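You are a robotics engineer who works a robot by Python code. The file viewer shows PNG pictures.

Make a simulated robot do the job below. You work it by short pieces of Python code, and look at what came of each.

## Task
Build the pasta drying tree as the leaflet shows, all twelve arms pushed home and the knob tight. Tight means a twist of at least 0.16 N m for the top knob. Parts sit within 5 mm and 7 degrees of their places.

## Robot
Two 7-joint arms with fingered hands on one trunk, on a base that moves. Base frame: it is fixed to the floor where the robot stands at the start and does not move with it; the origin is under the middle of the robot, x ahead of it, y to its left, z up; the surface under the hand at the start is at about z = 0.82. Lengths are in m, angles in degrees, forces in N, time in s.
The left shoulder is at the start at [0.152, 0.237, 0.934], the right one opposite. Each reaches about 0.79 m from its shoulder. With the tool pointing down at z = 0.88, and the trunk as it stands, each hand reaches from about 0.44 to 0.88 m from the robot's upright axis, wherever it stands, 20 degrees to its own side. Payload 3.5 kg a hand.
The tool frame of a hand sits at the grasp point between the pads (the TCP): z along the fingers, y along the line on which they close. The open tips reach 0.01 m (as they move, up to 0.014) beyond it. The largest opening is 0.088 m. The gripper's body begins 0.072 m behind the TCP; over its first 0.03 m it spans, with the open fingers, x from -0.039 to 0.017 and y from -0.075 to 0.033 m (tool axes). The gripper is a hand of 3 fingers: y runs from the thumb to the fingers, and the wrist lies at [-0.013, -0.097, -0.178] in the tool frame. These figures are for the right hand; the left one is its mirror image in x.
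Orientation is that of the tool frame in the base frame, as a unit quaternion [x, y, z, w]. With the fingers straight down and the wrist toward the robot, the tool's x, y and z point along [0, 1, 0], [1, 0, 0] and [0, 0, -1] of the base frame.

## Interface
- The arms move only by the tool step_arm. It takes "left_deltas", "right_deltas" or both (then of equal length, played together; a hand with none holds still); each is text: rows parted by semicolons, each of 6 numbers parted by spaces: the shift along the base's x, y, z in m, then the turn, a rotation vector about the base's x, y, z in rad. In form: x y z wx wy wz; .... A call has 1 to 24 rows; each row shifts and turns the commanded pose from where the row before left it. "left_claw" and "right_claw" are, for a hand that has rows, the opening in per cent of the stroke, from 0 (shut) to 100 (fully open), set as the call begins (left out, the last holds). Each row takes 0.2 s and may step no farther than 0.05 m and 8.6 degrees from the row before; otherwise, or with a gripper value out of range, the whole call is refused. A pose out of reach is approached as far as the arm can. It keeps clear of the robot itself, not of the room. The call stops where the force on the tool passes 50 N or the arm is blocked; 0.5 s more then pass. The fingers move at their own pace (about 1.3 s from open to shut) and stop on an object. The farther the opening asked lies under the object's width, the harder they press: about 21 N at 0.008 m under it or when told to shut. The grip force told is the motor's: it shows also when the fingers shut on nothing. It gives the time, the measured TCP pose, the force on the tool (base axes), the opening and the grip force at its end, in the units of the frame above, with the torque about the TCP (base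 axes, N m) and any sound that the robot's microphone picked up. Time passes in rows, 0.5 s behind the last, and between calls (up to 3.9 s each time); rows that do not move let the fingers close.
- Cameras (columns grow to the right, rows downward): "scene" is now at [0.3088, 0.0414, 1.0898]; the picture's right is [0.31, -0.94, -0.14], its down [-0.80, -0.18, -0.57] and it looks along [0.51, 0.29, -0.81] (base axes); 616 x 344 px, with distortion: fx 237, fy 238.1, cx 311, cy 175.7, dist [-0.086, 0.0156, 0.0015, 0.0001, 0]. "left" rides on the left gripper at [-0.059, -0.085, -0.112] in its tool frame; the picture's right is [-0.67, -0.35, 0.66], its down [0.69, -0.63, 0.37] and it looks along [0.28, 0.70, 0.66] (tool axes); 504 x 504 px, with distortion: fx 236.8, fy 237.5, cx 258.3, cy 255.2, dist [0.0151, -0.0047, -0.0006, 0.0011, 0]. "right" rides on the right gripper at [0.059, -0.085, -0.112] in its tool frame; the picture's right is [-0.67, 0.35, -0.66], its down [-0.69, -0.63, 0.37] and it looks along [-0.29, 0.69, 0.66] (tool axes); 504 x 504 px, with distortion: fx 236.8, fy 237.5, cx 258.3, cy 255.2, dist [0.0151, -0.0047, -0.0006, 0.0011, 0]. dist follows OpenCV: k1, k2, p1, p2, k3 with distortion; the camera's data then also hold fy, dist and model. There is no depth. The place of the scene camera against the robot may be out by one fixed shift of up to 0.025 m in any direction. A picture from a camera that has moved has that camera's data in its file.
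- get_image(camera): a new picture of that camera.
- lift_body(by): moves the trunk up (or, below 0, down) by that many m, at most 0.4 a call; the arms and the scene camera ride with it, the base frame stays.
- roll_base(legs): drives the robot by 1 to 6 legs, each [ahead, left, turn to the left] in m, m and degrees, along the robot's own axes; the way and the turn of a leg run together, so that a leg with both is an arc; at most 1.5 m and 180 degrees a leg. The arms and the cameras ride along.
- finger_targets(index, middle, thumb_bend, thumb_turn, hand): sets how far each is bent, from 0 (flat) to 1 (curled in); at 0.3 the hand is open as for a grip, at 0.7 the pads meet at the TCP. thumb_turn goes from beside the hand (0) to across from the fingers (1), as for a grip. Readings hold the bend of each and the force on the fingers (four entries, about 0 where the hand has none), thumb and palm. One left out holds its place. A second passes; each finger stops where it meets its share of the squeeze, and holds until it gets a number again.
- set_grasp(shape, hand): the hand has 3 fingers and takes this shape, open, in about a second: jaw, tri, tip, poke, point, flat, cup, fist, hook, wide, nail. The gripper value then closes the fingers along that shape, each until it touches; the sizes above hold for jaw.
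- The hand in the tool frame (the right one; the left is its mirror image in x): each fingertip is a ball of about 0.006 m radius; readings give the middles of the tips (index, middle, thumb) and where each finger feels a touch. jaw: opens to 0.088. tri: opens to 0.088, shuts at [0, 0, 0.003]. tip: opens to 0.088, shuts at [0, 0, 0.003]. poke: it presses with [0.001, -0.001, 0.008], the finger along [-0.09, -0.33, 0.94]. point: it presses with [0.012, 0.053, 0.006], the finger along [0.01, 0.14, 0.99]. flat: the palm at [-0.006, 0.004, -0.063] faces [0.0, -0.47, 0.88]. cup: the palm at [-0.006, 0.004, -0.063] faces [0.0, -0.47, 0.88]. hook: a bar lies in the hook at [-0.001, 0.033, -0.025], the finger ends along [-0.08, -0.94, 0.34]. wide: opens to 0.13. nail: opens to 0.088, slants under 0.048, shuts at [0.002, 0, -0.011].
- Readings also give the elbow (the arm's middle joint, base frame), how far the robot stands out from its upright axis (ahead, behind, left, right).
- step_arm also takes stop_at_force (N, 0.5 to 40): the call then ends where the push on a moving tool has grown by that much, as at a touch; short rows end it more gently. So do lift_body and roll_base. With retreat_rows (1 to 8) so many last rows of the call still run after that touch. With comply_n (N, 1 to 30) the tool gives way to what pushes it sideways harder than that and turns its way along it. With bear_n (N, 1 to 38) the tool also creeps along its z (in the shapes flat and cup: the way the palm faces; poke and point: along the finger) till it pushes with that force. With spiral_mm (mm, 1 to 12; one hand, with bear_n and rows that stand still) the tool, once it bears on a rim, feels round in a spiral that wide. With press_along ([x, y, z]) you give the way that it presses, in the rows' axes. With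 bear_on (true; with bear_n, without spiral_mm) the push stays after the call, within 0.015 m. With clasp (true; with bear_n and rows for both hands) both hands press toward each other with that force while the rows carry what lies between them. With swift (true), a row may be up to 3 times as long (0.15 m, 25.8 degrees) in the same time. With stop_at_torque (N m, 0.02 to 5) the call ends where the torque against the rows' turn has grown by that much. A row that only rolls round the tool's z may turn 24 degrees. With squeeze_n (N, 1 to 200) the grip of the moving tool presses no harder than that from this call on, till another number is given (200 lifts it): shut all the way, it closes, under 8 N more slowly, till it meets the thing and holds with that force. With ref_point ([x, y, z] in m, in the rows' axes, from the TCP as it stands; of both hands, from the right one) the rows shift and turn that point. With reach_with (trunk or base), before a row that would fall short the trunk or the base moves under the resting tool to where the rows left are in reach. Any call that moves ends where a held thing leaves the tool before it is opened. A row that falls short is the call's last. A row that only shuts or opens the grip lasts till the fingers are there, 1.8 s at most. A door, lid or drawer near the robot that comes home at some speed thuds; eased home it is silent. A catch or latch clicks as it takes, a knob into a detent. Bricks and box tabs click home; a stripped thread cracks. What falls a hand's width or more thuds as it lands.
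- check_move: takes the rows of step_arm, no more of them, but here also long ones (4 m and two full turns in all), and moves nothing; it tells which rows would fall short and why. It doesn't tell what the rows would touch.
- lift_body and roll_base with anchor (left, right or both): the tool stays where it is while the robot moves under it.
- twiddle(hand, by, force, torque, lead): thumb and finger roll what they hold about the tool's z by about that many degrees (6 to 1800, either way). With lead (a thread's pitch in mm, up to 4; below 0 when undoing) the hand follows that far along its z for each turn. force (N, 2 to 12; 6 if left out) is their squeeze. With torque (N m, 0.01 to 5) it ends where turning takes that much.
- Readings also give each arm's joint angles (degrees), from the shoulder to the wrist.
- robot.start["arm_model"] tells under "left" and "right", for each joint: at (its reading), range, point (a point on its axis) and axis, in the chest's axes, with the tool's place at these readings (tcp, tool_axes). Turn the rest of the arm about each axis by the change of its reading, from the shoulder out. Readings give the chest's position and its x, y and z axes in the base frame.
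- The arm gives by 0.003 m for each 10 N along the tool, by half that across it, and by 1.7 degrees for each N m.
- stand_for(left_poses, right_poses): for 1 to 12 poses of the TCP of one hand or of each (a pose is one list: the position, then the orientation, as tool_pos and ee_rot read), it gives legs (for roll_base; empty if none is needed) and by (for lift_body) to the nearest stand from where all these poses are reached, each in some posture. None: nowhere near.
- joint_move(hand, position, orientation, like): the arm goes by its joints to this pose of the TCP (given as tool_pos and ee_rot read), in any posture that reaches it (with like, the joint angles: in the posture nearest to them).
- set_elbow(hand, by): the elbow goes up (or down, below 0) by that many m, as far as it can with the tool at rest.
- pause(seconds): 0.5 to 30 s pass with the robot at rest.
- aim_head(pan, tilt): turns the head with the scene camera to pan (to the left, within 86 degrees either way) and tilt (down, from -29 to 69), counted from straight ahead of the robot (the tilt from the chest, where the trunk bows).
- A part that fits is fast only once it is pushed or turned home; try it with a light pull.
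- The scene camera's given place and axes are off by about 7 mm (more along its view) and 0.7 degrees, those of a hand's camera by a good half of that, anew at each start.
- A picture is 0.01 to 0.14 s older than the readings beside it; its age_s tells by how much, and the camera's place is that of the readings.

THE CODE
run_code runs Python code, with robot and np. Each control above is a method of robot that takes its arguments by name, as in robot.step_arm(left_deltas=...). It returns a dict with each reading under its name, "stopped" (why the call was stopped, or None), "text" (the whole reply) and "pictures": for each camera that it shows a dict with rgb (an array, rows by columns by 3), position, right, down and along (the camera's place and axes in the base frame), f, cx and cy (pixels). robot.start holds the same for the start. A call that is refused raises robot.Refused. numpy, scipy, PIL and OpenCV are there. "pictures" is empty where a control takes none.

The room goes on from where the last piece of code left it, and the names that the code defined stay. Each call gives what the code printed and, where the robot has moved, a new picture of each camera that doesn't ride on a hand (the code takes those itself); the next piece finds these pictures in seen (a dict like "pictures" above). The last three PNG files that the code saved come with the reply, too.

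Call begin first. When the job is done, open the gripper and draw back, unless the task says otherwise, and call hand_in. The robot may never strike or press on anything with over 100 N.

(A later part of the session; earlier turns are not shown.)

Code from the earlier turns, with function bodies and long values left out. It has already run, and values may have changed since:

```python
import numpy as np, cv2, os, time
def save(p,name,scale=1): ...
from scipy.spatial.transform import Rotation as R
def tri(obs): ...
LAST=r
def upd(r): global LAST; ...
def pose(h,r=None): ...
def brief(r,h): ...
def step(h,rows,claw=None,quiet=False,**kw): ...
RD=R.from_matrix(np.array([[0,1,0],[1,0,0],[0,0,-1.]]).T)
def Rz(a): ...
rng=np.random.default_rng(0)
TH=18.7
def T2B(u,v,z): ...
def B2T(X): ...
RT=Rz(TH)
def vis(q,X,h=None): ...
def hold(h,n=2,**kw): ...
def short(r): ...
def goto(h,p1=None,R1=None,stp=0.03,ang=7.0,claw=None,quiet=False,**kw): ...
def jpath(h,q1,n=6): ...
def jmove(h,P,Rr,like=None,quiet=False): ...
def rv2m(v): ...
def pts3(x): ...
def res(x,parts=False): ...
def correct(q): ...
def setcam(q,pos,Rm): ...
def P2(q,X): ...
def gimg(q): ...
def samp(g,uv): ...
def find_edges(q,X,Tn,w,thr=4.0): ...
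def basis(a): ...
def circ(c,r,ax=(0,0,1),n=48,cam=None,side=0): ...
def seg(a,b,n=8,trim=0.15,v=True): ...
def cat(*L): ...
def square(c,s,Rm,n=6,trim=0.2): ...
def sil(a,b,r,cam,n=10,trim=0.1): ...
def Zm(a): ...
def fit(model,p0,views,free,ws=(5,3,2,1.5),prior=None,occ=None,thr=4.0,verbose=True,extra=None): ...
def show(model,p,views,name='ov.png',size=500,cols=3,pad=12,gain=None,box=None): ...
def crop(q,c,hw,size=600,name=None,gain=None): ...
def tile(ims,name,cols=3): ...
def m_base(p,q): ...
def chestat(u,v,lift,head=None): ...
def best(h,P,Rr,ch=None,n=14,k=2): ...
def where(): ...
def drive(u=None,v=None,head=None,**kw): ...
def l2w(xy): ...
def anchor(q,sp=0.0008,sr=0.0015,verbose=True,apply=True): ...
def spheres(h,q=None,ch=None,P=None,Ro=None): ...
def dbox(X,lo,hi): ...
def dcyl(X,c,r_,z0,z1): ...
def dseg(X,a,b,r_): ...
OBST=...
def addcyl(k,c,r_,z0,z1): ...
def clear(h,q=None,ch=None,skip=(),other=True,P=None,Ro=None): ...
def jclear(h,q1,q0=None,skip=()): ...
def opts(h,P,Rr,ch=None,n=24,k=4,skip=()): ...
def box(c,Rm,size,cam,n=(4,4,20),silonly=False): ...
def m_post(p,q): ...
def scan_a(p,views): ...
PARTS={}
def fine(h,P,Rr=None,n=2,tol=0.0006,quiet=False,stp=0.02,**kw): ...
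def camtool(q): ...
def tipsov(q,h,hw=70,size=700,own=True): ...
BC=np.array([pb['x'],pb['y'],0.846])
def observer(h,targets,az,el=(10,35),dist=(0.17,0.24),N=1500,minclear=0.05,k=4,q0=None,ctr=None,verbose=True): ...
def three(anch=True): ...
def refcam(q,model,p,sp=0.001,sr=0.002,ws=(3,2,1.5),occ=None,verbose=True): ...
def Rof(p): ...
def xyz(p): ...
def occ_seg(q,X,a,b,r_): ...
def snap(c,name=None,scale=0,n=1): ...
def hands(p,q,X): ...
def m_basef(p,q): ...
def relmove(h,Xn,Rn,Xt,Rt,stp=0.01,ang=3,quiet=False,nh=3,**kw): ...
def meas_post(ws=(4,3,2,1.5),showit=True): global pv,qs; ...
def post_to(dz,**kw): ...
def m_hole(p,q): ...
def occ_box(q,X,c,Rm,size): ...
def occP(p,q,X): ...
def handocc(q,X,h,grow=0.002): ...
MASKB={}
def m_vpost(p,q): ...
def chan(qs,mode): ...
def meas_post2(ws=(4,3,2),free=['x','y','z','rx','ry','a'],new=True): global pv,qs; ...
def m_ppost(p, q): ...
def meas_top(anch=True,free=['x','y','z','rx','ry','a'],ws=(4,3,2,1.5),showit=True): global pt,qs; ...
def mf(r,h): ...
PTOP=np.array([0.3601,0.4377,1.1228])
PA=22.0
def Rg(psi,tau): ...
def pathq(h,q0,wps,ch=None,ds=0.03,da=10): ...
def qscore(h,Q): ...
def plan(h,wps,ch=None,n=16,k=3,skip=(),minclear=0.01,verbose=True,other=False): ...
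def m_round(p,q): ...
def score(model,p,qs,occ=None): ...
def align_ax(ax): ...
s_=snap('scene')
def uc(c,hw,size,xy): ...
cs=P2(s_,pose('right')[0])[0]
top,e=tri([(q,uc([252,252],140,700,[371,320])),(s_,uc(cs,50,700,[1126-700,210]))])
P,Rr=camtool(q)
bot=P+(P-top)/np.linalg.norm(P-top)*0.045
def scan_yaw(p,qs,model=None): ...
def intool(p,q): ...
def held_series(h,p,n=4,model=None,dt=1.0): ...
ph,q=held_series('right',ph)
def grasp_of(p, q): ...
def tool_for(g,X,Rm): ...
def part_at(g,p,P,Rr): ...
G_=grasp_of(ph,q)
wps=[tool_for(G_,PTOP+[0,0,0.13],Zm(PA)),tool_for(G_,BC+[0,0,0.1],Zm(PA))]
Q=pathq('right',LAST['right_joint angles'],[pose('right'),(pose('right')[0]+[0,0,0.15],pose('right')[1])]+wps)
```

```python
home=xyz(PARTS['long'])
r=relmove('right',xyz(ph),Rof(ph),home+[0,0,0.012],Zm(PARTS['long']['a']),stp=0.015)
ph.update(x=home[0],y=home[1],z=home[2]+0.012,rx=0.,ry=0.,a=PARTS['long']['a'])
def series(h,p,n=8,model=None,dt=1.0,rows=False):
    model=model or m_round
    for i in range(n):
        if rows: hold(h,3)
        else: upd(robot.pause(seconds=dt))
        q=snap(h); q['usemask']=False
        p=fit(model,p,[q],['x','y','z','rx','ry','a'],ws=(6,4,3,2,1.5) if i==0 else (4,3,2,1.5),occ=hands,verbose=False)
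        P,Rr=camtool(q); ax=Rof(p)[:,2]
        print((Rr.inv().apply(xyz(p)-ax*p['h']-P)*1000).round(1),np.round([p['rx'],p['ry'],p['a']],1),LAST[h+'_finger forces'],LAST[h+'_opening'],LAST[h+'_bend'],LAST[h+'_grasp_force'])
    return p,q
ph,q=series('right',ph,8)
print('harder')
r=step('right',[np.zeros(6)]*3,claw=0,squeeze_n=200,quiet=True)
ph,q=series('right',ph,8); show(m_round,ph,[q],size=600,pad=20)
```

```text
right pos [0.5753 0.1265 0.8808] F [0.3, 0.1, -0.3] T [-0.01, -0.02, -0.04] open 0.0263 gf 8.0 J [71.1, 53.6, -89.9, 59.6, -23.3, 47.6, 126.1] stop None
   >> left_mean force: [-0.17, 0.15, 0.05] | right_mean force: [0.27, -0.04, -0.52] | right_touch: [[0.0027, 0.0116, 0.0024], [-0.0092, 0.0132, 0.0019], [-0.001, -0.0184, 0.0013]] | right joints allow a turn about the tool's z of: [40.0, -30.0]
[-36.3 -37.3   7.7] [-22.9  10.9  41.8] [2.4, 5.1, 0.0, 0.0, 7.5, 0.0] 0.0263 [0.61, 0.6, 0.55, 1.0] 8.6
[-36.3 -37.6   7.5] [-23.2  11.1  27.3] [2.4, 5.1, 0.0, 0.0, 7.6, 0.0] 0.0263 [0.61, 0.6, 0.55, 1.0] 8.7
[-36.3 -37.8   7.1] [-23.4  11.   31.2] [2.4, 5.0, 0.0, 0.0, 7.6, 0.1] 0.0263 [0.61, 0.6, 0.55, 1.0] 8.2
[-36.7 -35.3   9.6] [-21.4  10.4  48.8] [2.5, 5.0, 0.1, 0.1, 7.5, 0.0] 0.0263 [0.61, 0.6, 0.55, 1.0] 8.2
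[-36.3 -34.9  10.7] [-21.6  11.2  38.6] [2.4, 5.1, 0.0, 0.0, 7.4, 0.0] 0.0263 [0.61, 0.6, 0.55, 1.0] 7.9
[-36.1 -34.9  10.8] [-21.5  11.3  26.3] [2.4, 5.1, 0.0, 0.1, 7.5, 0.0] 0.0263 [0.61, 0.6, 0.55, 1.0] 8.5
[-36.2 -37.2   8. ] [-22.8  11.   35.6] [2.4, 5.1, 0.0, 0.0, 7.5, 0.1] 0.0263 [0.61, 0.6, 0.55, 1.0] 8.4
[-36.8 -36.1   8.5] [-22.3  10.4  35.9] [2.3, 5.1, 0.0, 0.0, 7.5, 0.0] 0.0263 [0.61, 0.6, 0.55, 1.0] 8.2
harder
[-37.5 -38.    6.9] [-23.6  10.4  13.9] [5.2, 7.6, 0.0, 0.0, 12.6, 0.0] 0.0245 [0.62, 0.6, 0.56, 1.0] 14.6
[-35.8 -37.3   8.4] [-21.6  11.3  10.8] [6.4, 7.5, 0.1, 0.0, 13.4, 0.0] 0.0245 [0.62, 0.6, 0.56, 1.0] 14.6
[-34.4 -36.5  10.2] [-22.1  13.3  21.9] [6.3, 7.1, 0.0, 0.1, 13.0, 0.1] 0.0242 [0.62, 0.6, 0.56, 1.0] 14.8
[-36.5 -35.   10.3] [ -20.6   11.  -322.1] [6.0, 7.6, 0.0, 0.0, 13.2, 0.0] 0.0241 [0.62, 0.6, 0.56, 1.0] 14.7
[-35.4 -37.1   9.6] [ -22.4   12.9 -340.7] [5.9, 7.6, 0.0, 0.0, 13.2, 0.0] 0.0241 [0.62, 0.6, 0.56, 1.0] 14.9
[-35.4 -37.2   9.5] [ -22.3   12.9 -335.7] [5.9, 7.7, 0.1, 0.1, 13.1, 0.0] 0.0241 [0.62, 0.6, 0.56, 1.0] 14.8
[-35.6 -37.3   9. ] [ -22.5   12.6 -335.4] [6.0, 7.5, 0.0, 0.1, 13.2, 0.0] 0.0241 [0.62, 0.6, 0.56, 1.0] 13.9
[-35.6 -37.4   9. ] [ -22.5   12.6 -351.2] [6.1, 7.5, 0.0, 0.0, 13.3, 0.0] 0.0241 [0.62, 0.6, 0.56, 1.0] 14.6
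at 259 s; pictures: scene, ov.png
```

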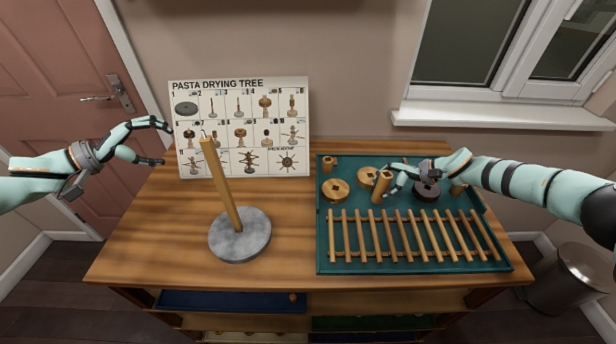

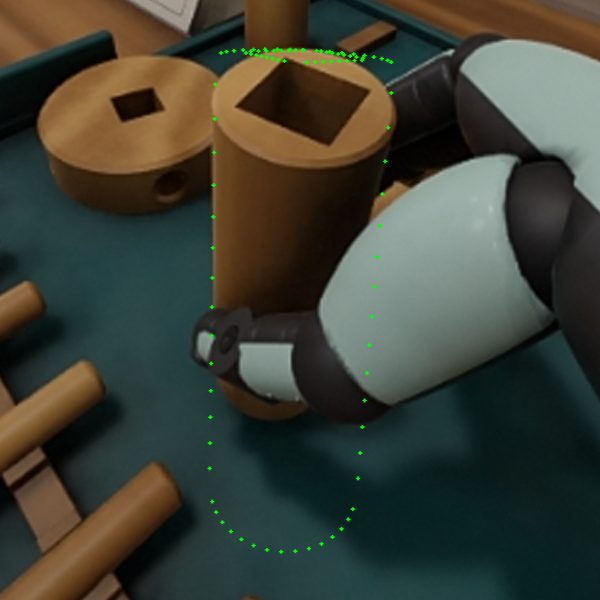

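```python
def score(model,p,qs,occ=None,w=0.6,cap=30):
    t=0;n=0
    for q in qs:
        X,T,v=model(p,q); v=v&vis(q,X)
        if occ: v&=~occ(p,q,X)
        if v.sum():
            e,nn_,ok,b=find_edges(q,X[v],T[v],w,0); t+=(np.minimum(b,cap)*ok).sum(); n+=v.sum()
    return t
def rfit(model,p0,qs,sig,N=10,occ=None,ws=(3,2,1.5),verbose=True,spread=0.6):
    free=list(sig); best_=None; prior={k:(p0[k],s*2) for k,s in sig.items()}
    for i in range(N):
        p=dict(p0)
        if i:
            for k,s in sig.items(): p[k]+=rng.normal()*s*spread
        try: p=fit(model,p,qs,free,ws=ws,prior=prior,occ=occ,verbose=False)
        except Exception as ex_: continue
        sc=score(model,p,qs,occ)
        if best_ is None or sc>best_[0]: best_=(sc,p)
    return fit(model,best_[1],qs,free,ws=(1.5,1.2),prior=prior,occ=occ,verbose=verbose)
def handocc(q,X,h,grow=0.002):
    P,Rr=q['tools'][h]; tips=np.array(q['tips'][h]); sg=-1 if h=='left' else 1
    key='occ_'+h
    if key not in q:
        chain=[]
        for i in (0,1):
            kn=np.array([tips[i][0]*1.3,0.035,-0.052]); mid=(kn+tips[i])/2+[0,0.006,0]; chain+=[(tips[i],mid,0.007),(mid,kn,0.010)]
        tb=np.array([0.004*sg,-0.025,-0.065]); mid=(tb+tips[2])/2+[0,-0.009,0.004]; chain+=[(tips[2],mid,0.008),(mid,tb,0.014)]
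        if q['cam']!=h:
            chain+=[(np.array([-0.003*sg,0.03,-0.055]),np.array([-0.008*sg,-0.025,-0.095]),0.024),(np.array([-0.013*sg,-0.042,-0.103]),np.array([-0.013*sg,-0.1,-0.18]),0.045),(np.array([0.059*sg,-0.085,-0.112]),np.array([0.066*sg,-0.1,-0.128]),0.024)]
        S=[]
        for a,b,r_ in chain:
            n=int(np.linalg.norm(b-a)/(r_*0.6))+2
            for s in np.linspace(0,1,n): S.append(np.r_[P+Rr.apply(a+(b-a)*s),r_+grow])
        q[key]=np.array(S)
    S=q[key]; o=np.array(q['position']); D=X-o; L=np.linalg.norm(D,axis=1); D=D/L[:,None]; C=S[:,:3]-o
    t=D@C.T; d2=(C*C).sum(1)[None]-t*t
    bad=((d2<S[:,3]**2)&(t>0)&(t<L[:,None]+0.004)).any(1)
    if q['cam']==h:
        uv=np.clip(np.nan_to_num(P2(q,X)),0,503).astype(int); bad|=MASKB[h][uv[:,1],uv[:,0]]>0
    return bad
SIG6=dict(x=0.003,y=0.003,z=0.003,rx=3,ry=3,a=5)
t0=time.time()
ph=part_at(G_,PARTS['long'],*camtool(q)); ph['h']=0.1
ph=rfit(m_round,ph,[q],SIG6,occ=hands); print(time.time()-t0); intool(ph,q)
for i in range(8):
    hold('right',3); q=snap('right'); q['usemask']=False
    ph=rfit(m_round,ph,[q],SIG6,occ=hands,N=3,verbose=False); intool(ph,q); print('     ',np.round([ph['rx'],ph['ry'],ph['a']],1),LAST['right_finger forces'],LAST['right_opening'])
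show(m_round,ph,[q],size=600,pad=20)
```

```text
{'x': 0.5793, 'y': 0.1158, 'z': 0.9357, 'rx': 3.8752, 'ry': 2.2031, 'a': 35.8641}
   n [61] inl [59] med [0.11]
2.6774709224700928
top [ 30.5  -1.2 -46. ] bot [-33.6  -3.5  30.6] axis [ 0.642  0.024 -0.767] tau 39.9
top [ 30.5  -1.1 -46. ] bot [-33.6  -3.5  30.7] axis [ 0.641  0.024 -0.767] tau 39.9
      [ 3.9  2.2 35.9] [6.0, 7.6, 0.0, 0.0, 13.2, 0.1] 0.0241
top [ 30.5  -1.2 -46. ] bot [-33.6  -3.5  30.6] axis [ 0.642  0.024 -0.767] tau 39.9
      [ 3.9  2.2 35.9] [6.1, 7.6, 0.0, 0.0, 13.1, 0.0] 0.0241
top [ 30.5  -1.1 -46. ] bot [-33.6  -3.5  30.7] axis [ 0.642  0.024 -0.767] tau 39.9
      [ 3.9  2.2 35.9] [6.1, 7.6, 0.0, 0.0, 13.2, 0.1] 0.0241
top [ 30.5  -1.1 -46. ] bot [-33.6  -3.5  30.7] axis [ 0.641  0.024 -0.767] tau 39.9
      [ 3.9  2.2 35.9] [6.0, 7.6, 0.1, 0.0, 13.2, 0.1] 0.0241
top [ 30.5  -1.1 -46. ] bot [-33.6  -3.5  30.7] axis [ 0.641  0.024 -0.767] tau 39.9
      [ 3.9  2.2 35.9] [6.1, 7.6, 0.0, 0.1, 13.1, 0.0] 0.0241
top [ 30.5  -1.1 -46. ] bot [-33.6  -3.5  30.7] axis [ 0.642  0.024 -0.767] tau 39.9
      [ 3.9  2.2 35.9] [6.0, 7.6, 0.1, 0.0, 13.2, 0.0] 0.0241
top [ 30.5  -1.1 -46. ] bot [-33.6  -3.5  30.7] axis [ 0.641  0.024 -0.767] tau 39.9
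      [ 3.9  2.2 35.9] [5.9, 7.7, 0.0, 0.0, 13.3, 0.0] 0.0241
top [ 30.5  -1.2 -46. ] bot [-33.6  -3.6  30.6] axis [ 0.642  0.024 -0.767] tau 39.9
      [ 3.9  2.2 35.9] [6.0, 7.6, 0.0, 0.1, 13.1, 0.0] 0.0241
at 264 s; pictures: scene, ov.png
```

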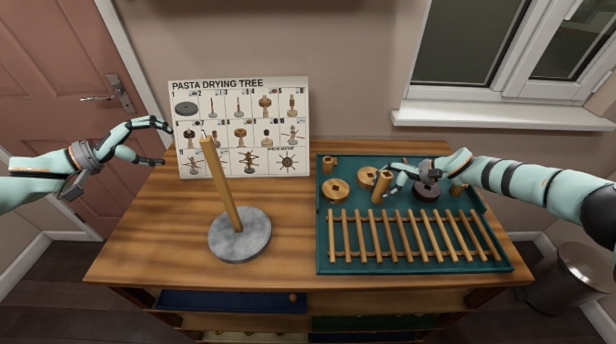

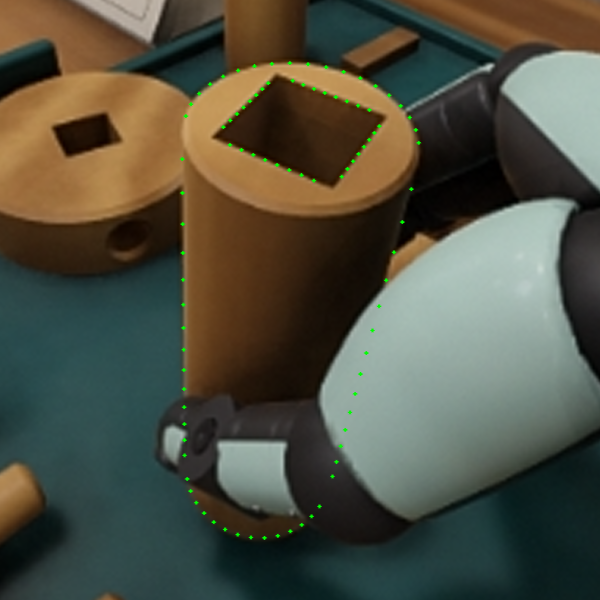

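```python
G_=grasp_of(ph,q); OBST.pop('long')
P,Rr=pose('right')
r=goto('right',P+[0,0,0.2],stp=0.025)
A=tool_for(G_,PTOP+RT.apply([0,-0.12,0.15]),Zm(PA)); B=tool_for(G_,PTOP+[0,0,0.125],Zm(PA)); C=tool_for(G_,BC+[0,0,0.1],Zm(PA))
o=plan('right',[A,B,C],skip=('post',),n=30,k=3,other=True)
jpath('right',o[0][1][0],7)
```

```text
right pos [0.5767 0.1281 0.9644] F [0.8, -0.4, -1.2] T [0.0, 0.0, -0.03] open 0.0026 gf 0.1 J [81.0, 61.3, -93.3, 69.7, -25.1, 46.2, 136.2] stop stopped in row 5 (right hand): the held thing left the tool; the commanded pose is now the measured one
   >> right joints allow a turn about the tool's z of: [40.0, -40.0] | stopped in row 5 (right hand): the held thing left the tool; the commanded pose is now the measured one
   T [ 0.5873 -0.0636  0.9644] err mm [   1.6    1.4 -116.3] deg [-0.2 -0.2 -0.1]
    40 [100, 49, -60, 104, 97, -66, 104] -> [73, 17, -79, 83, 40, -44, 116] (0.034, 'base') ('jpath', (0.104, 'hubB'))
    36 [86, 38, -39, 103, 94, -88, 106] -> [61, 13, -63, 82, 42, -52, 99] (0.034, 'base') ('jpath', (0.104, 'hubB'))
    31 [79, 28, -28, 103, 92, -102, 107] -> [53, 8, -54, 82, 42, -57, 90] (0.034, 'base') ('jpath', (0.104, 'hubB'))
  tcp [ 0.583 -0.063  0.967] wrist [ 0.547 -0.227  1.081] elb [ 0.292 -0.302  1.19 ]
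  tcp [0.627 0.007 1.053] wrist [ 0.55  -0.168  1.123] elb [ 0.302 -0.289  1.202]
  tcp [0.649 0.056 1.129] wrist [ 0.542 -0.112  1.168] elb [ 0.311 -0.276  1.215]
  tcp [0.648 0.095 1.182] wrist [ 0.523 -0.062  1.214] elb [ 0.318 -0.263  1.228]
  tcp [0.621 0.131 1.21 ] wrist [ 0.494 -0.019  1.261] elb [ 0.323 -0.249  1.242]
  tcp [0.564 0.165 1.219] wrist [0.456 0.017 1.304] elb [ 0.328 -0.236  1.257]
  tcp [0.483 0.186 1.218] wrist [0.41  0.044 1.344] elb [ 0.33  -0.222  1.272]
at 266 s; pictures: scene
```

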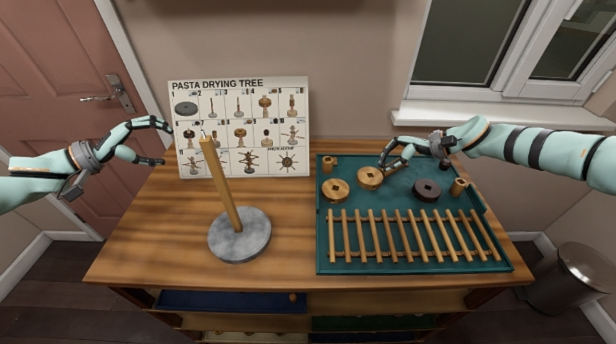

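```python
print(r['text'])
r=upd(robot.pause(seconds=2)); brief(r,'right')
qs=three(False)
save(qs[2],'s.png',2.5); tile([qs[0]['rgb'],qs[1]['rgb']],'c.png')
```

```text
clock: 265.7
left_tool_pos: [0.3696, 0.5693, 1.0698]
left_ee_rot: [0.738, 0.493, 0.091, 0.451]
left_wrist_force: [-0.7, 0.3, 0.5]
left_wrist_torque: [-0.02, -0.01, 0.03]
left_opening: 0.0513
left_grasp_force: 0.0
left_shape: jaw
left_bend: [0.46, 0.46, 0.48, 1.0]
left_finger forces: [0.0, 0.0, 0.0, 0.0, 0.0, 0.1]
left_fingertips: [[-0.0045, 0.0318, 0.0027], [0.0087, 0.0331, 0.0031], [-0.0004, -0.0332, 0.0022]]
left_joint angles: [39.8, 86.7, -47.9, 95.9, 11.7, 39.8, 69.5]
left_elbow: [-0.0691, 0.6637, 1.1763]
right_tool_pos: [0.5767, 0.1281, 0.9644]
right_ee_rot: [0.355, 0.857, 0.164, -0.337]
right_wrist_force: [0.8, -0.4, -1.2]
right_wrist_torque: [0.0, 0.0, -0.03]
right_opening: 0.0026
right_grasp_force: 0.1
right_shape: jaw
right_bend: [0.68, 0.68, 0.69, 1.0]
right_finger forces: [0.0, 0.0, 0.1, 0.0, 0.0, 0.1]
right_fingertips: [[0.0053, 0.0084, 0.0029], [-0.0082, 0.0077, 0.0037], [-0.0004, -0.0086, 0.0031]]
right_joint angles: [81.0, 61.3, -93.3, 69.7, -25.1, 46.2, 136.2]
right_elbow: [0.3746, -0.191, 1.1904]
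right joints allow a turn about the tool's z of: [40.0, -40.0]
trunk travel left (down, up): [-0.261, 0.194]
robot x, y, heading: [-0.0416, 0.122, 18.8]
stands out: [0.646, 0.264, 0.587, 0.499]
chest position: [-0.0384, 0.1211, 1.1848]
chest axes: [[0.9429, 0.3163, -0.1041], [-0.318, 0.9481, -0.0003], [0.0986, 0.0334, 0.9946]]
head pan, tilt: [0.1, 38.0]
stopped in row 5 (right hand): the held thing left the tool; the commanded pose is now the measured one
right pos [0.5759 0.1287 0.9643] F [-0.1, -0.6, 0.6] T [-0.02, -0.01, 0.01] open 0.0 gf 20.9 J [81.0, 61.5, -93.3, 69.8, -25.1, 46.3, 136.1] stop None
   >> left_mean force: [-0.06, 0.01, -0.03] | right_mean force: [0.06, 0.19, -0.17]
at 268 s; pictures: scene, s.png, c.png
```

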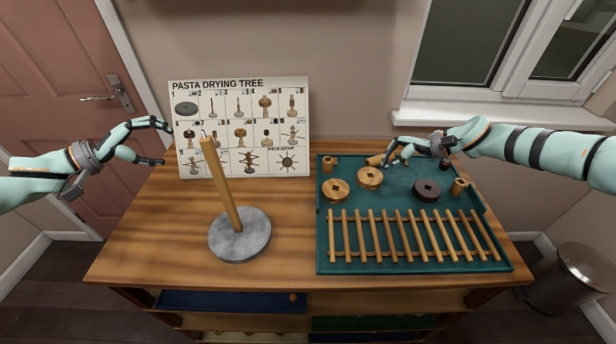

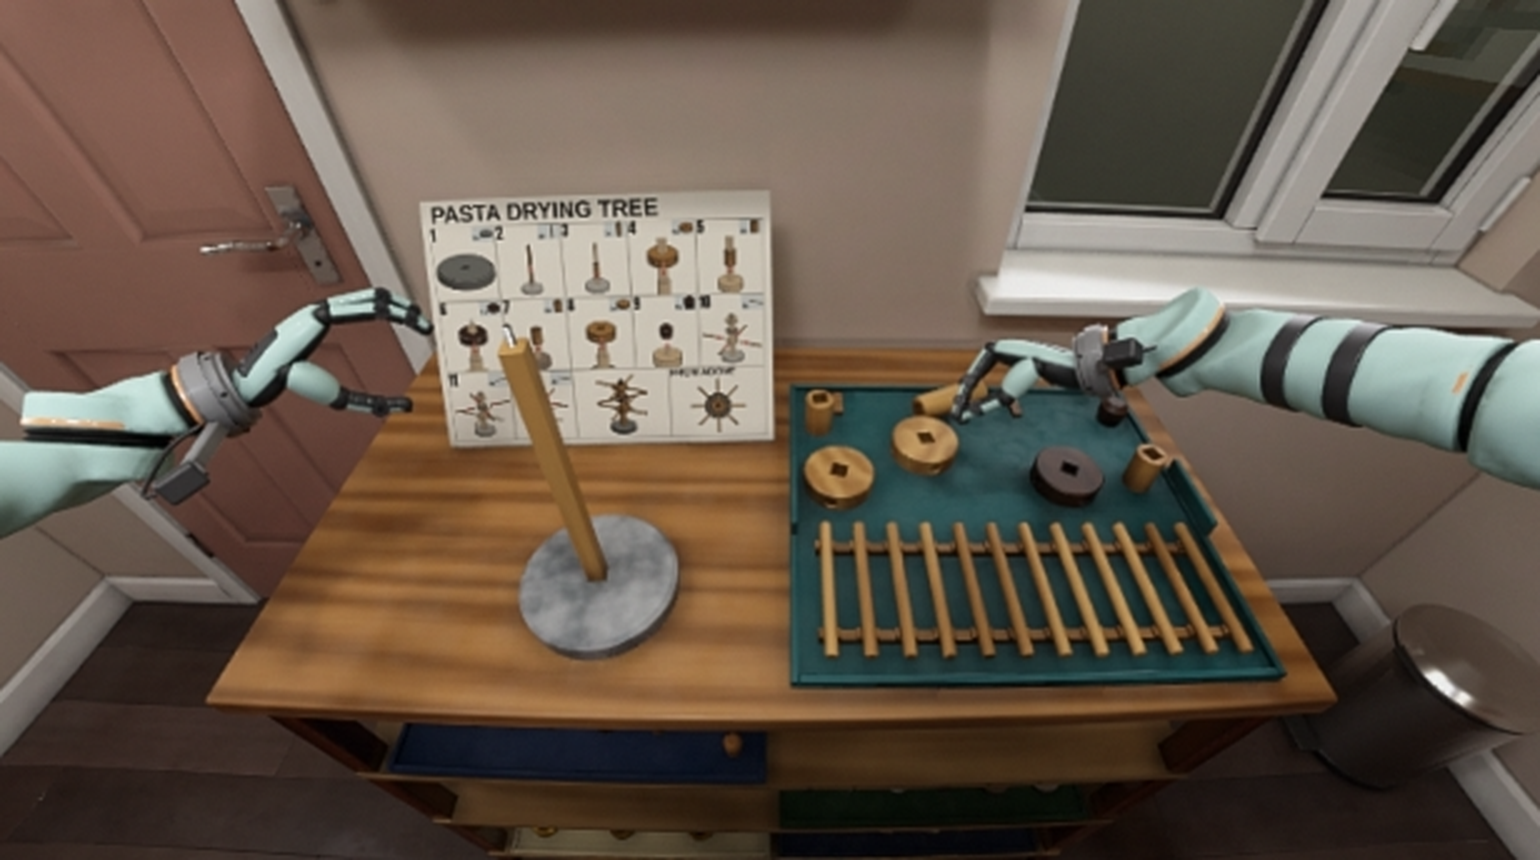

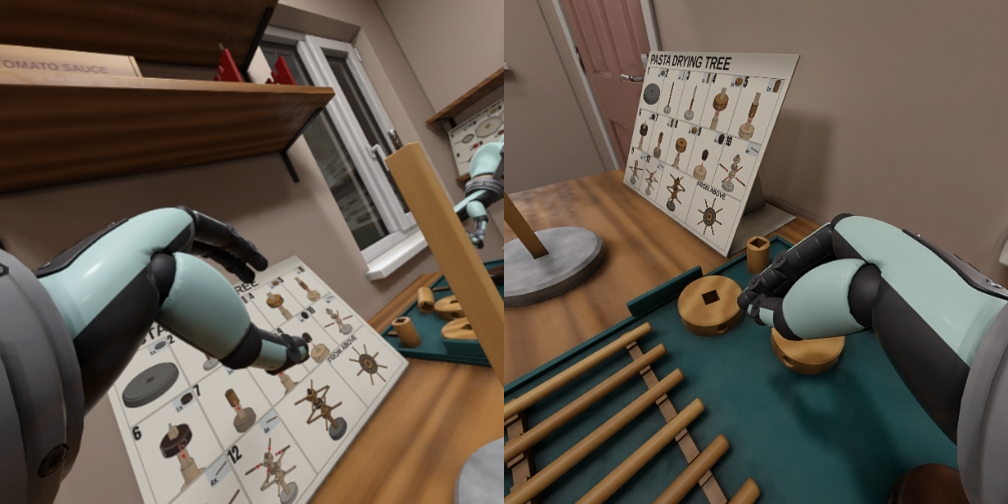

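```python
r=goto('right',T2B(0.62,-0.12,1.02),Rg(10,30),claw=70)
o=opts('right',T2B(0.72,-0.12,0.97),Rg(5,10),k=3)
r=upd(robot.aim_head(pan=-10,tilt=35)); upd(robot.pause(seconds=1))
q=snap('right'); s_=snap('scene'); anchor(q); anchor(s_)
tile([cv2.resize(q['rgb'],(700,700)),crop(s_,T2B(0.74,-0.1,0.84),50,700)],'c.png')
```

```text
right pos [0.6236 0.0817 1.0202] F [-1.3, -0.1, -0.7] T [0.01, 0.0, -0.02] open 0.063 gf 0.1 J [101.4, 68.1, -112.9, 77.4, -35.3, 32.0, 164.3] stop None
   >> right joints allow a turn about the tool's z of: [20.0, -60.0]
   T [ 0.6169 -0.1225  1.0202] err mm [-2.1 -3.4  0.2] deg [ 0.   0.1 -0.1]
   0 35 [78, 38, -53, 37, 94, -61, 25] elb [ 0.34 -0.2   1.15] (0.108, 'sill') path (0.085, 'sill')
   1 35 [72, 29, -17, 37, 67, -74, 23] elb [ 0.34 -0.18  1.12] (0.108, 'sill') path (0.073, 'shelf')
   2 34 [72, 19, 15, 36, 42, -81, 16] elb [ 0.34 -0.15  1.1 ] (0.108, 'sill') path (-0.014, 'shelf')
anchor right 64 [ 0.4 -1.  -0.1] [ 0.06 -0.03 -0.01] med 0.02
anchor scene 84 [-0.3 -0.1 -0.4] [ 0.01 -0.01  0.03] med 0.05
at 271 s; pictures: scene, c.png
```

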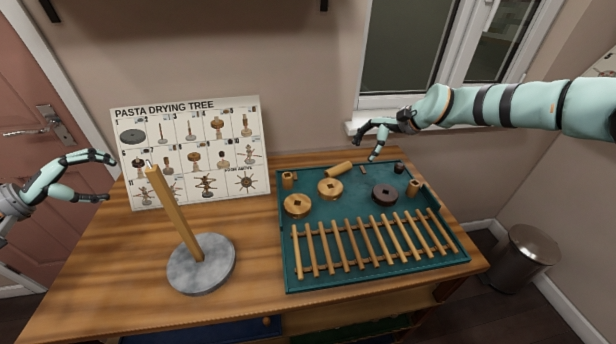

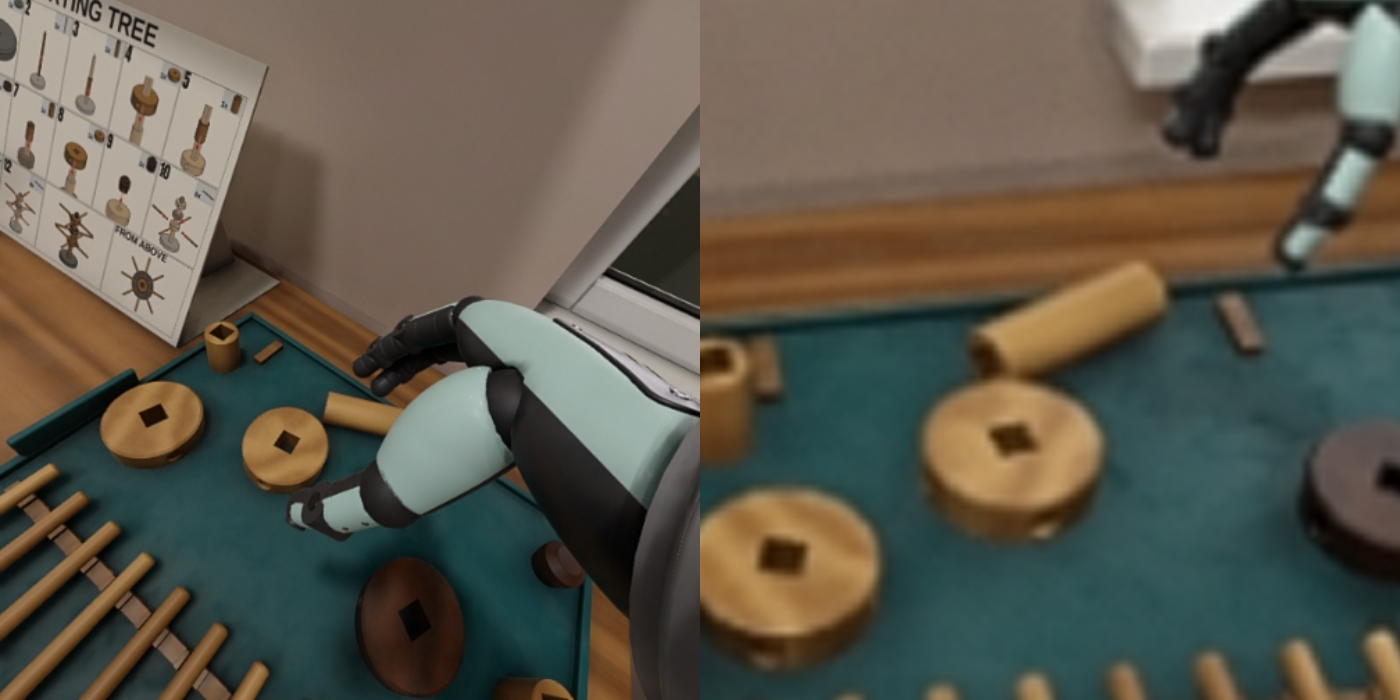

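```python
r=goto('left',T2B(0.48,0.58,1.17),quiet=True)
r=goto('right',T2B(0.60,-0.14,1.14),Rg(10,30),quiet=True)
r=upd(robot.lift_body(by=-0.13)); where(); print(clear('left',LAST['left_joint angles']),clear('right',LAST['right_joint angles']))
Pl=T2B(0.755,-0.105,0.847)
o=plan('right',[(Pl+[0,0,0.14],Rg(25,0)),(Pl,Rg(25,0))],skip=('table','hubB'),n=30,k=4)
```

```text
robot T [-0.0003  0.1289] head 18.8 trunk [-0.131, 0.324] out [0.667, 0.264, 0.675, 0.531]
(0.18, 'table') (0.155, 'hubB')
    19 [111, 11, 79, 39, -11, -101, -15] -> [96, 4, 79, 46, -7, -90, -26] (0.084, 'rack') ('jpath', (0.064, 'shelf'))
    19 [125, 45, -126, 39, -45, 59, 142] -> [113, 45, -124, 46, -42, 40, 147] (0.086, 'hubD') ('jpath', (0.102, 'sill'))
    19 [105, 13, 60, 39, 9, -106, -7] -> [90, 6, 59, 46, 11, -94, -17] (0.059, 'rack') ('jpath', (0.03, 'shelf'))
    19 [101, 43, -44, 39, -130, 87, 144] -> [84, 41, -41, 46, -130, 73, 150] (0.084, 'rack') ('jpath', (0.098, 'shelf'))
at 277 s; pictures: scene
```

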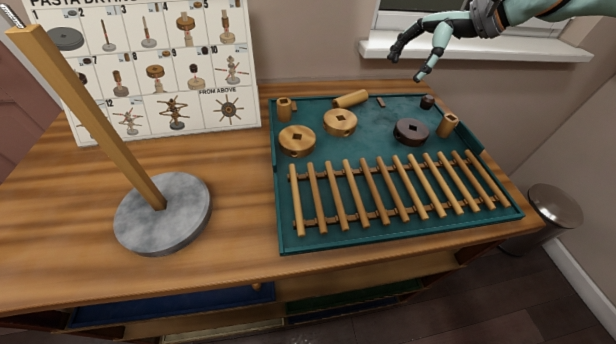

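```python
r=jmove('right',Pl+[0,0,0.14],Rg(25,0),o[1][1][0]); hold('right',3)
v1=snap('right'); anchor(v1)
r=goto('right',Pl+RT.apply([-0.02,-0.07,0.09]),Rg(15,0)); hold('right',3)
v2=snap('right'); anchor(v2); s_=snap('scene'); anchor(s_)
vs=[v1,v2,s_]
for a in vs: a['usemask']=False
tile([crop(a,Pl,hw,500) for a,hw in zip(vs,(70,70,35))],'c.png'); print([P2(a,Pl) for a in vs])
```

```text
right pos [0.7492 0.1423 0.9875] F [-0.3, 1.0, -0.6] T [0.01, 0.01, -0.02] open 0.063 gf 0.0 J [126.1, 47.0, -125.3, 42.0, -46.9, 58.1, 143.9] stop None
   err mm [ 0.4 -0.3  0.5] deg [-0.1  0.  -0. ]
anchor: few 2
right pos [0.7533 0.0693 0.9362] F [0.1, 0.2, 0.7] T [-0.01, 0.01, 0.0] open 0.063 gf 0.0 J [126.6, 57.1, -131.4, 57.7, -49.0, 43.2, 158.7] stop None
   >> right joints allow a turn about the tool's z of: [10.0, -30.0]
   T [ 0.7358 -0.1759  0.9362] err mm [ 1.  -0.6 -0.8] deg [ 0.1  0.1 -0. ]
anchor: few 0
anchor scene 58 [-0.2  0.  -0. ] [ 0.01 -0.03  0.04] med 0.03
[array([[160.2342, 337.0603]]), array([[154.5009, 251.6494]]), array([[347.4121,  98.2852]])]
at 281 s; pictures: scene, c.png
```

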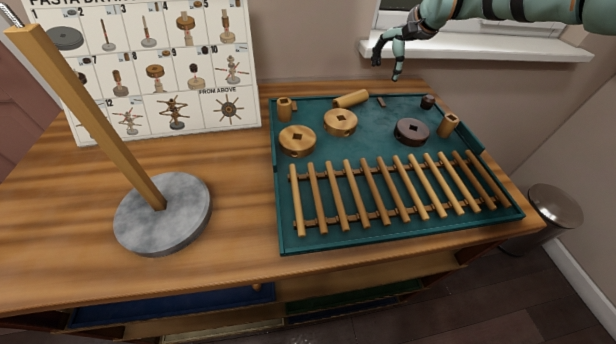

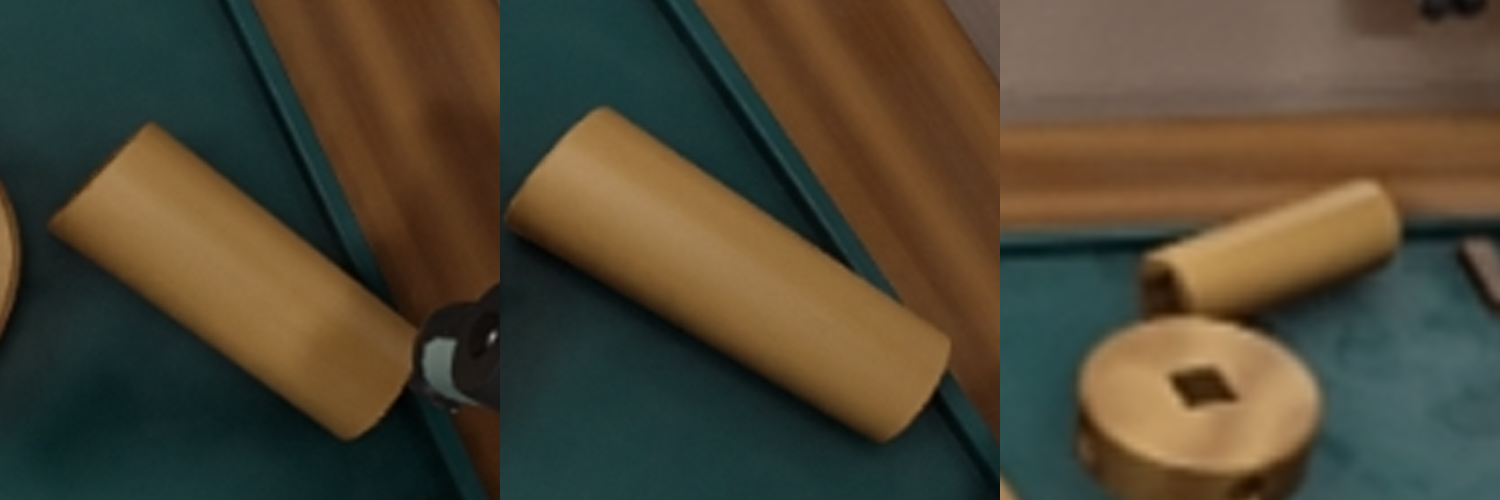

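```python
cc=[P2(a,Pl)[0] for a in vs]
E1,e=tri([(v1,uc(cc[0],70,500,[102,175])),(v2,uc(cc[1],70,500,[62,168])),(s_,uc(cc[2],35,500,[165,285]))]); print(B2T(E1),e)
E2,e=tri([(v1,uc(cc[0],70,500,[380,385])),(v2,uc(cc[1],70,500,[410,388])),(s_,uc(cc[2],35,500,[378,214]))]); print(B2T(E2),e)
def axof(p): return np.array([np.cos(np.radians(p['el']))*np.cos(np.radians(p['az'])),np.cos(np.radians(p['el']))*np.sin(np.radians(p['az'])),np.sin(np.radians(p['el']))])
def m_cyl(p,q):  # centre, direction
    ax=axof(p); c=xyz(p); a=c+ax*p['L']/2; b=c-ax*p['L']/2; cam=q['position']; ch=p.get('ch',0.001)
    ca=circ(a-ax*ch*0.5,p['r']-ch*0.4,ax,p.get('nc',24),cam,-1 if (cam-a)@ax>0 else 1); cb=circ(b+ax*ch*0.5,p['r']-ch*0.4,ax,p.get('nc',24),cam,-1 if (cam-b)@ax<0 else 1)
    return cat(ca,cb,sil(a,b,p['r'],cam,p.get('ns',20),0.04))
def cyl_from(a,b,**kw):
    c=(a+b)/2; d=a-b; return dict(x=c[0],y=c[1],z=c[2],az=np.degrees(np.arctan2(d[1],d[0])),el=np.degrees(np.arcsin(d[2]/np.linalg.norm(d))),**kw)
pc_=cyl_from(E1,E2,r=0.017,L=0.1)
pc_=rfit(m_cyl,pc_,vs,dict(x=.002,y=.002,z=.002,az=2,el=2),occ=hands,N=5); show(m_cyl,pc_,vs)
print(B2T(xyz(pc_)),pc_['az']-TH,B2T(xyz(pc_)+axof(pc_)*0.05),B2T(xyz(pc_)-axof(pc_)*0.05))
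for k,vv in [('hubB',[v1,s_,q]),('hubA',[s_,q]),('hubD',[s_,q]),('sA',[s_,q])]:
    p=fit(m_round,PARTS[k],vv,['x','y','a'],ws=(3,2,1.5),verbose=False); print(k,(xyz(p)-xyz(PARTS[k]))*1000,p['a']-PARTS[k]['a'])
```

```text
[ 0.7306 -0.0686  0.8484] [array([ 0.4, -0.6]), array([ 0.3, -2.6]), array([0.8, 0.7])]
[ 0.7673 -0.157   0.8519] [array([-0.8,  1.4]), array([ 1.2, -0.5]), array([-0.4,  0. ])]
{'x': 0.7489, 'y': 0.1346, 'z': 0.8423, 'az': 132.7446, 'el': -1.5414}
   n [55, 60, 52] inl [55, 46, 37] med [0.14, 0.2, 0.3]
[ 0.7525 -0.1126  0.8423] 114.04462735456737 [ 0.7322 -0.067   0.841 ] [ 0.7729 -0.1583  0.8437]
hubB [0.825  0.7262 0.    ] 0.255076921286296
hubA [0.1985 0.3258 0.    ] -0.09946409780201537
hubD [ 0.2352 -1.095   0.    ] -0.41141304339959106
sA [-0.1685  0.8     0.    ] -0.014488514638284045
at 281 s; pictures: ov.png
```

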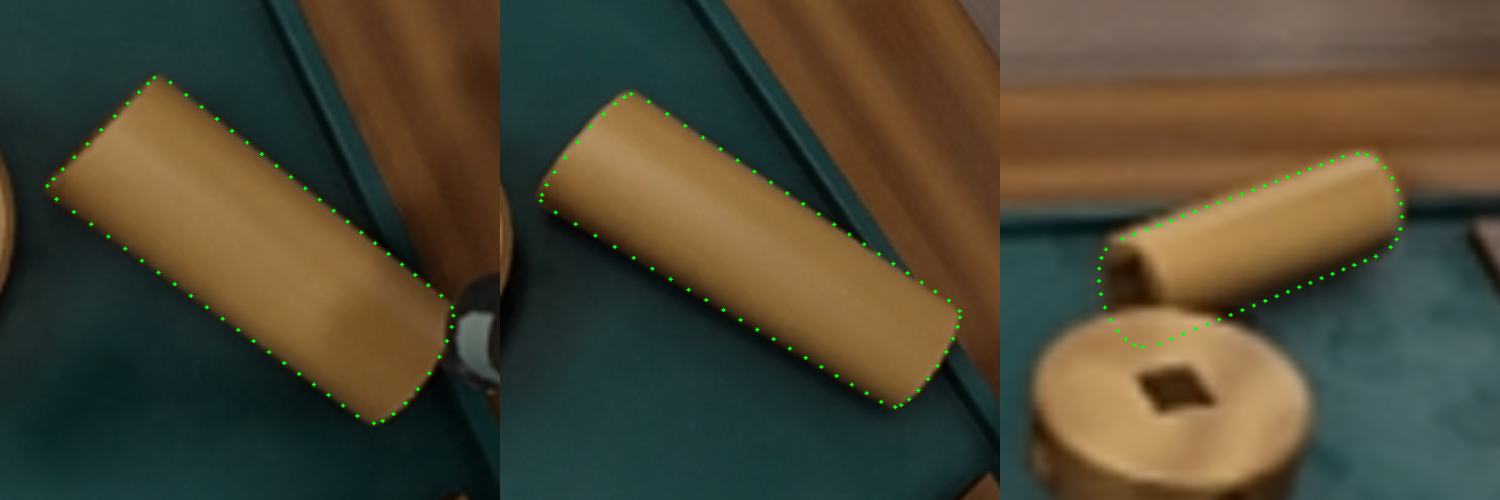

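```python
axl=Rz(pc_['az']).apply([1,0,0]); Cl=np.r_[xyz(pc_)[:2],0.8433]
Rl=Rz(pc_['az']-90)*RD; Pg=Cl+axl*0.012+[0,0,0.0028]
def settle(h,P,Rr,n=2,tol=0.0007,**kw):
    # trims by the mean of the tool reading and the camera's place
    for i in range(n+1):
        q=snap(h); d=anchor(q,verbose=False); Pc,Rc_=camtool(q); Pt,Rt_=pose(h)
        w=0.85 if d is not None else 0.65
        Pe=Pc*w+Pt*(1-w); e=P-Pe; rv=(Rr*Rc_.inv()).as_rotvec()
        if (np.linalg.norm(e)<tol and np.degrees(np.linalg.norm(rv))<0.3) or i==n: break
        k=int(max(1,np.ceil(np.linalg.norm(e)/0.008),np.ceil(np.degrees(np.linalg.norm(rv))/4)))
        r=step(h,[np.r_[e,rv]/k]*k+[np.zeros(6)]*3,quiet=True,**kw)
        if r['stopped'] or short(r): brief(r,h); break
    q['usemask']=False
    print('settle',h,(e*1000).round(1),np.degrees(rv).round(1)); return q
r=goto('right',Pg+[0,0,0.04],Rl,claw=50,stp=0.02); hold('right',3)
q=settle('right',Pg+[0,0,0.035],Rl)
p=rfit(m_cyl,dict(pc_,z=0.8433,el=0),[q],dict(x=.002,y=.002,z=.002,az=2,el=1),occ=hands,N=3); print((xyz(p)-Cl)*1000, LAST['right_opening'])
q=settle('right',Pg,Rl,stop_at_force=3)
p=rfit(m_cyl,dict(pc_,z=0.8433,el=0),[q],dict(x=.002,y=.002,z=.002,az=2,el=1),occ=hands,N=3)
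def cyl_in_tool(p,q):
    P,Rr=camtool(q); c=Rr.inv().apply(xyz(p)-P); a=Rr.inv().apply(axof(p)); print('centre',(c*1000).round(1),'axis',a.round(3),'at x=0:',((c-a*c[0]/a[0])*1000).round(1),'tips',np.round(np.array(LAST[q['cam']+'_fingertips'])*1000,1).tolist(),LAST[q['cam']+'_finger forces'])
cyl_in_tool(p,q); show(m_cyl,p,[q],size=600,pad=30)
```

```text
right pos [0.7402 0.1449 0.8864] F [0.3, -0.3, -0.5] T [-0.01, 0.02, -0.03] open 0.0439 gf 0.1 J [119.9, 48.8, -126.0, 54.8, -47.3, 39.1, 155.3] stop None
   >> right joints allow a turn about the tool's z of: [10.0, -20.0]
   T [ 0.7476 -0.1001  0.8864] err mm [-0.6  1.5  0.3] deg [-0.1 -0.3 -0. ]
settle right [0.3 0.8 0.6] [ 0.2  0.  -0.2]
{'x': 0.749, 'y': 0.1326, 'z': 0.8447, 'az': 132.1734, 'el': -2.1231}
   n [28] inl [26] med [0.09]
[ 0.1166 -2.017   1.445 ] 0.0437
settle right [-0.6  0.7  1. ] [-0.3  0.4 -0.2]
{'x': 0.7469, 'y': 0.1343, 'z': 0.8437, 'az': 133.0181, 'el': -0.2623}
   n [36] inl [35] med [0.13]
centre [-10.3  -1.5   1.4] axis [ 1.    -0.001  0.004] at x=0: [ 0.  -1.5  1.5] tips [[5.4, 28.7, 3.4], [-10.4, 28.0, 2.9], [-0.7, -29.3, 2.9]] [0.1, 0.1, 0.0, 0.0, 0.1, 0.0]
at 289 s; pictures: scene, ov.png
```

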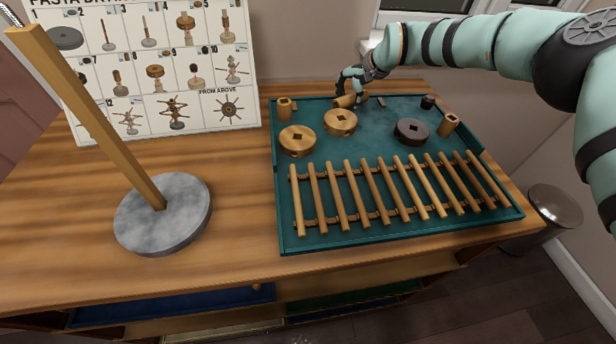

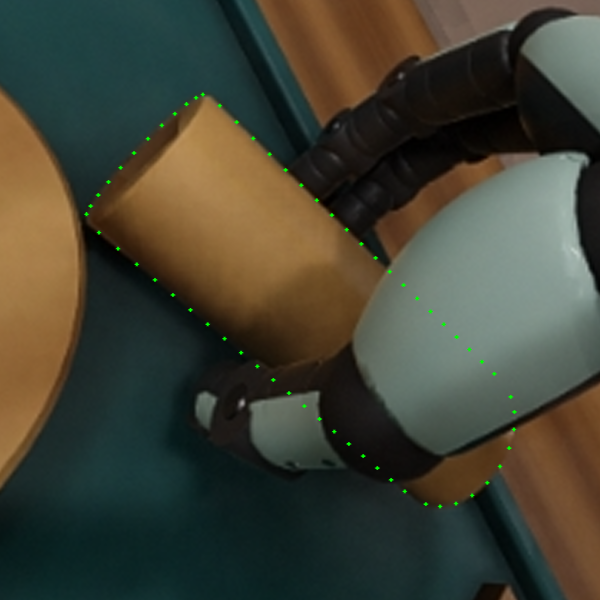

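```python
r=step('right',[np.r_[Rl.apply([0,-0.001,-0.001]),0,0,0]]+[np.zeros(6)]*2,quiet=True)
r=step('right',[np.zeros(6)]*6,claw=0,squeeze_n=12)
def look_cyl(h,p,N=3,sig=None):
    q=snap(h); q['usemask']=False
    p=rfit(m_cyl,p,[q],sig or dict(x=.002,y=.002,z=.002,az=2,el=2),occ=hands,N=N,verbose=False); cyl_in_tool(p,q); return p,q
p,q=look_cyl('right',p)
r=step('right',[[0,0,0.003,0,0,0]]*3+[np.zeros(6)]*2); p['z']+=0.009
p,q=look_cyl('right',p)
for i in range(3):
    r=step('right',([[0,0,0.012,0,0,0],[0,0,-0.012,0,0,0]]*3+[np.zeros(6)]*3),quiet=True)
    if r['stopped']: brief(r,'right'); break
    upd(robot.pause(seconds=3)); p,q=look_cyl('right',p)
show(m_cyl,p,[q],size=600,pad=30)
```

```text
right pos [0.7424 0.1426 0.8468] F [0.7, -1.0, -0.5] T [-0.03, 0.03, -0.04] open 0.0293 gf 11.6 J [115.2, 48.1, -124.4, 53.9, -46.2, 35.5, 154.2] stop None
   >> left_mean force: [-0.08, -0.14, -0.03] | right_mean force: [-0.13, -0.1, -0.04] | right_touch: [[0.0065, 0.0164, 0.0036], [-0.0087, 0.0159, 0.0032], [-0.0005, -0.018, 0.0028]] | right joints allow a turn about the tool's z of: [10.0, -20.0]
centre [-9.6 -1.3  3.5] axis [ 1.    -0.002 -0.004] at x=0: [ 0.  -1.3  3.4] tips [[5.9, 19.0, 3.2], [-8.4, 20.2, 2.3], [0.7, -21.3, 1.3]] [7.1, 4.4, 0.1, 0.0, 11.7, 0.0]
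right pos [0.7414 0.1426 0.8552] F [0.2, 0.3, -0.9] T [-0.02, 0.04, 0.01] open 0.0293 gf 11.6 J [116.2, 48.6, -124.6, 54.3, -46.4, 36.4, 154.1] stop None
   >> left_mean force: [0.02, -0.06, 0.0] | right_mean force: [0.58, -0.16, -0.29] | right_touch: [[0.0054, 0.0156, 0.0029], [-0.0087, 0.016, 0.003], [-0.0004, -0.0182, 0.0029]] | right joints allow a turn about the tool's z of: [10.0, -30.0]
centre [-9.4 -1.3  3.5] axis [ 1.    -0.003 -0.013] at x=0: [ 0.  -1.3  3.4] tips [[5.9, 19.0, 3.2], [-8.4, 20.2, 2.3], [0.7, -21.3, 1.3]] [7.2, 4.5, 0.0, 0.0, 11.6, 0.1]
centre [-9.1 -1.6  3.5] axis [ 1.     0.015 -0.02 ] at x=0: [ 0.  -1.4  3.4] tips [[5.9, 19.0, 3.2], [-9.1, 19.5, 2.9], [1.1, -22.2, 2.1]] [7.2, 4.2, 0.1, 0.0, 11.5, 0.0]
centre [-9.3 -1.5  3.5] axis [ 1.     0.002 -0.02 ] at x=0: [ 0.  -1.4  3.3] tips [[5.9, 19.0, 3.2], [-9.2, 20.5, 3.2], [1.1, -22.2, 2.1]] [7.0, 4.6, 0.0, 0.0, 11.5, 0.0]
centre [-9.9 -1.4  3.9] axis [ 1.     0.007 -0.027] at x=0: [ 0.  -1.3  3.7] tips [[5.1, 19.2, 3.2], [-9.2, 19.9, 3.8], [-0.9, -22.3, 2.2]] [6.6, 4.9, 0.1, 0.0, 11.7, 0.1]
at 308 s; pictures: scene, ov.png
```

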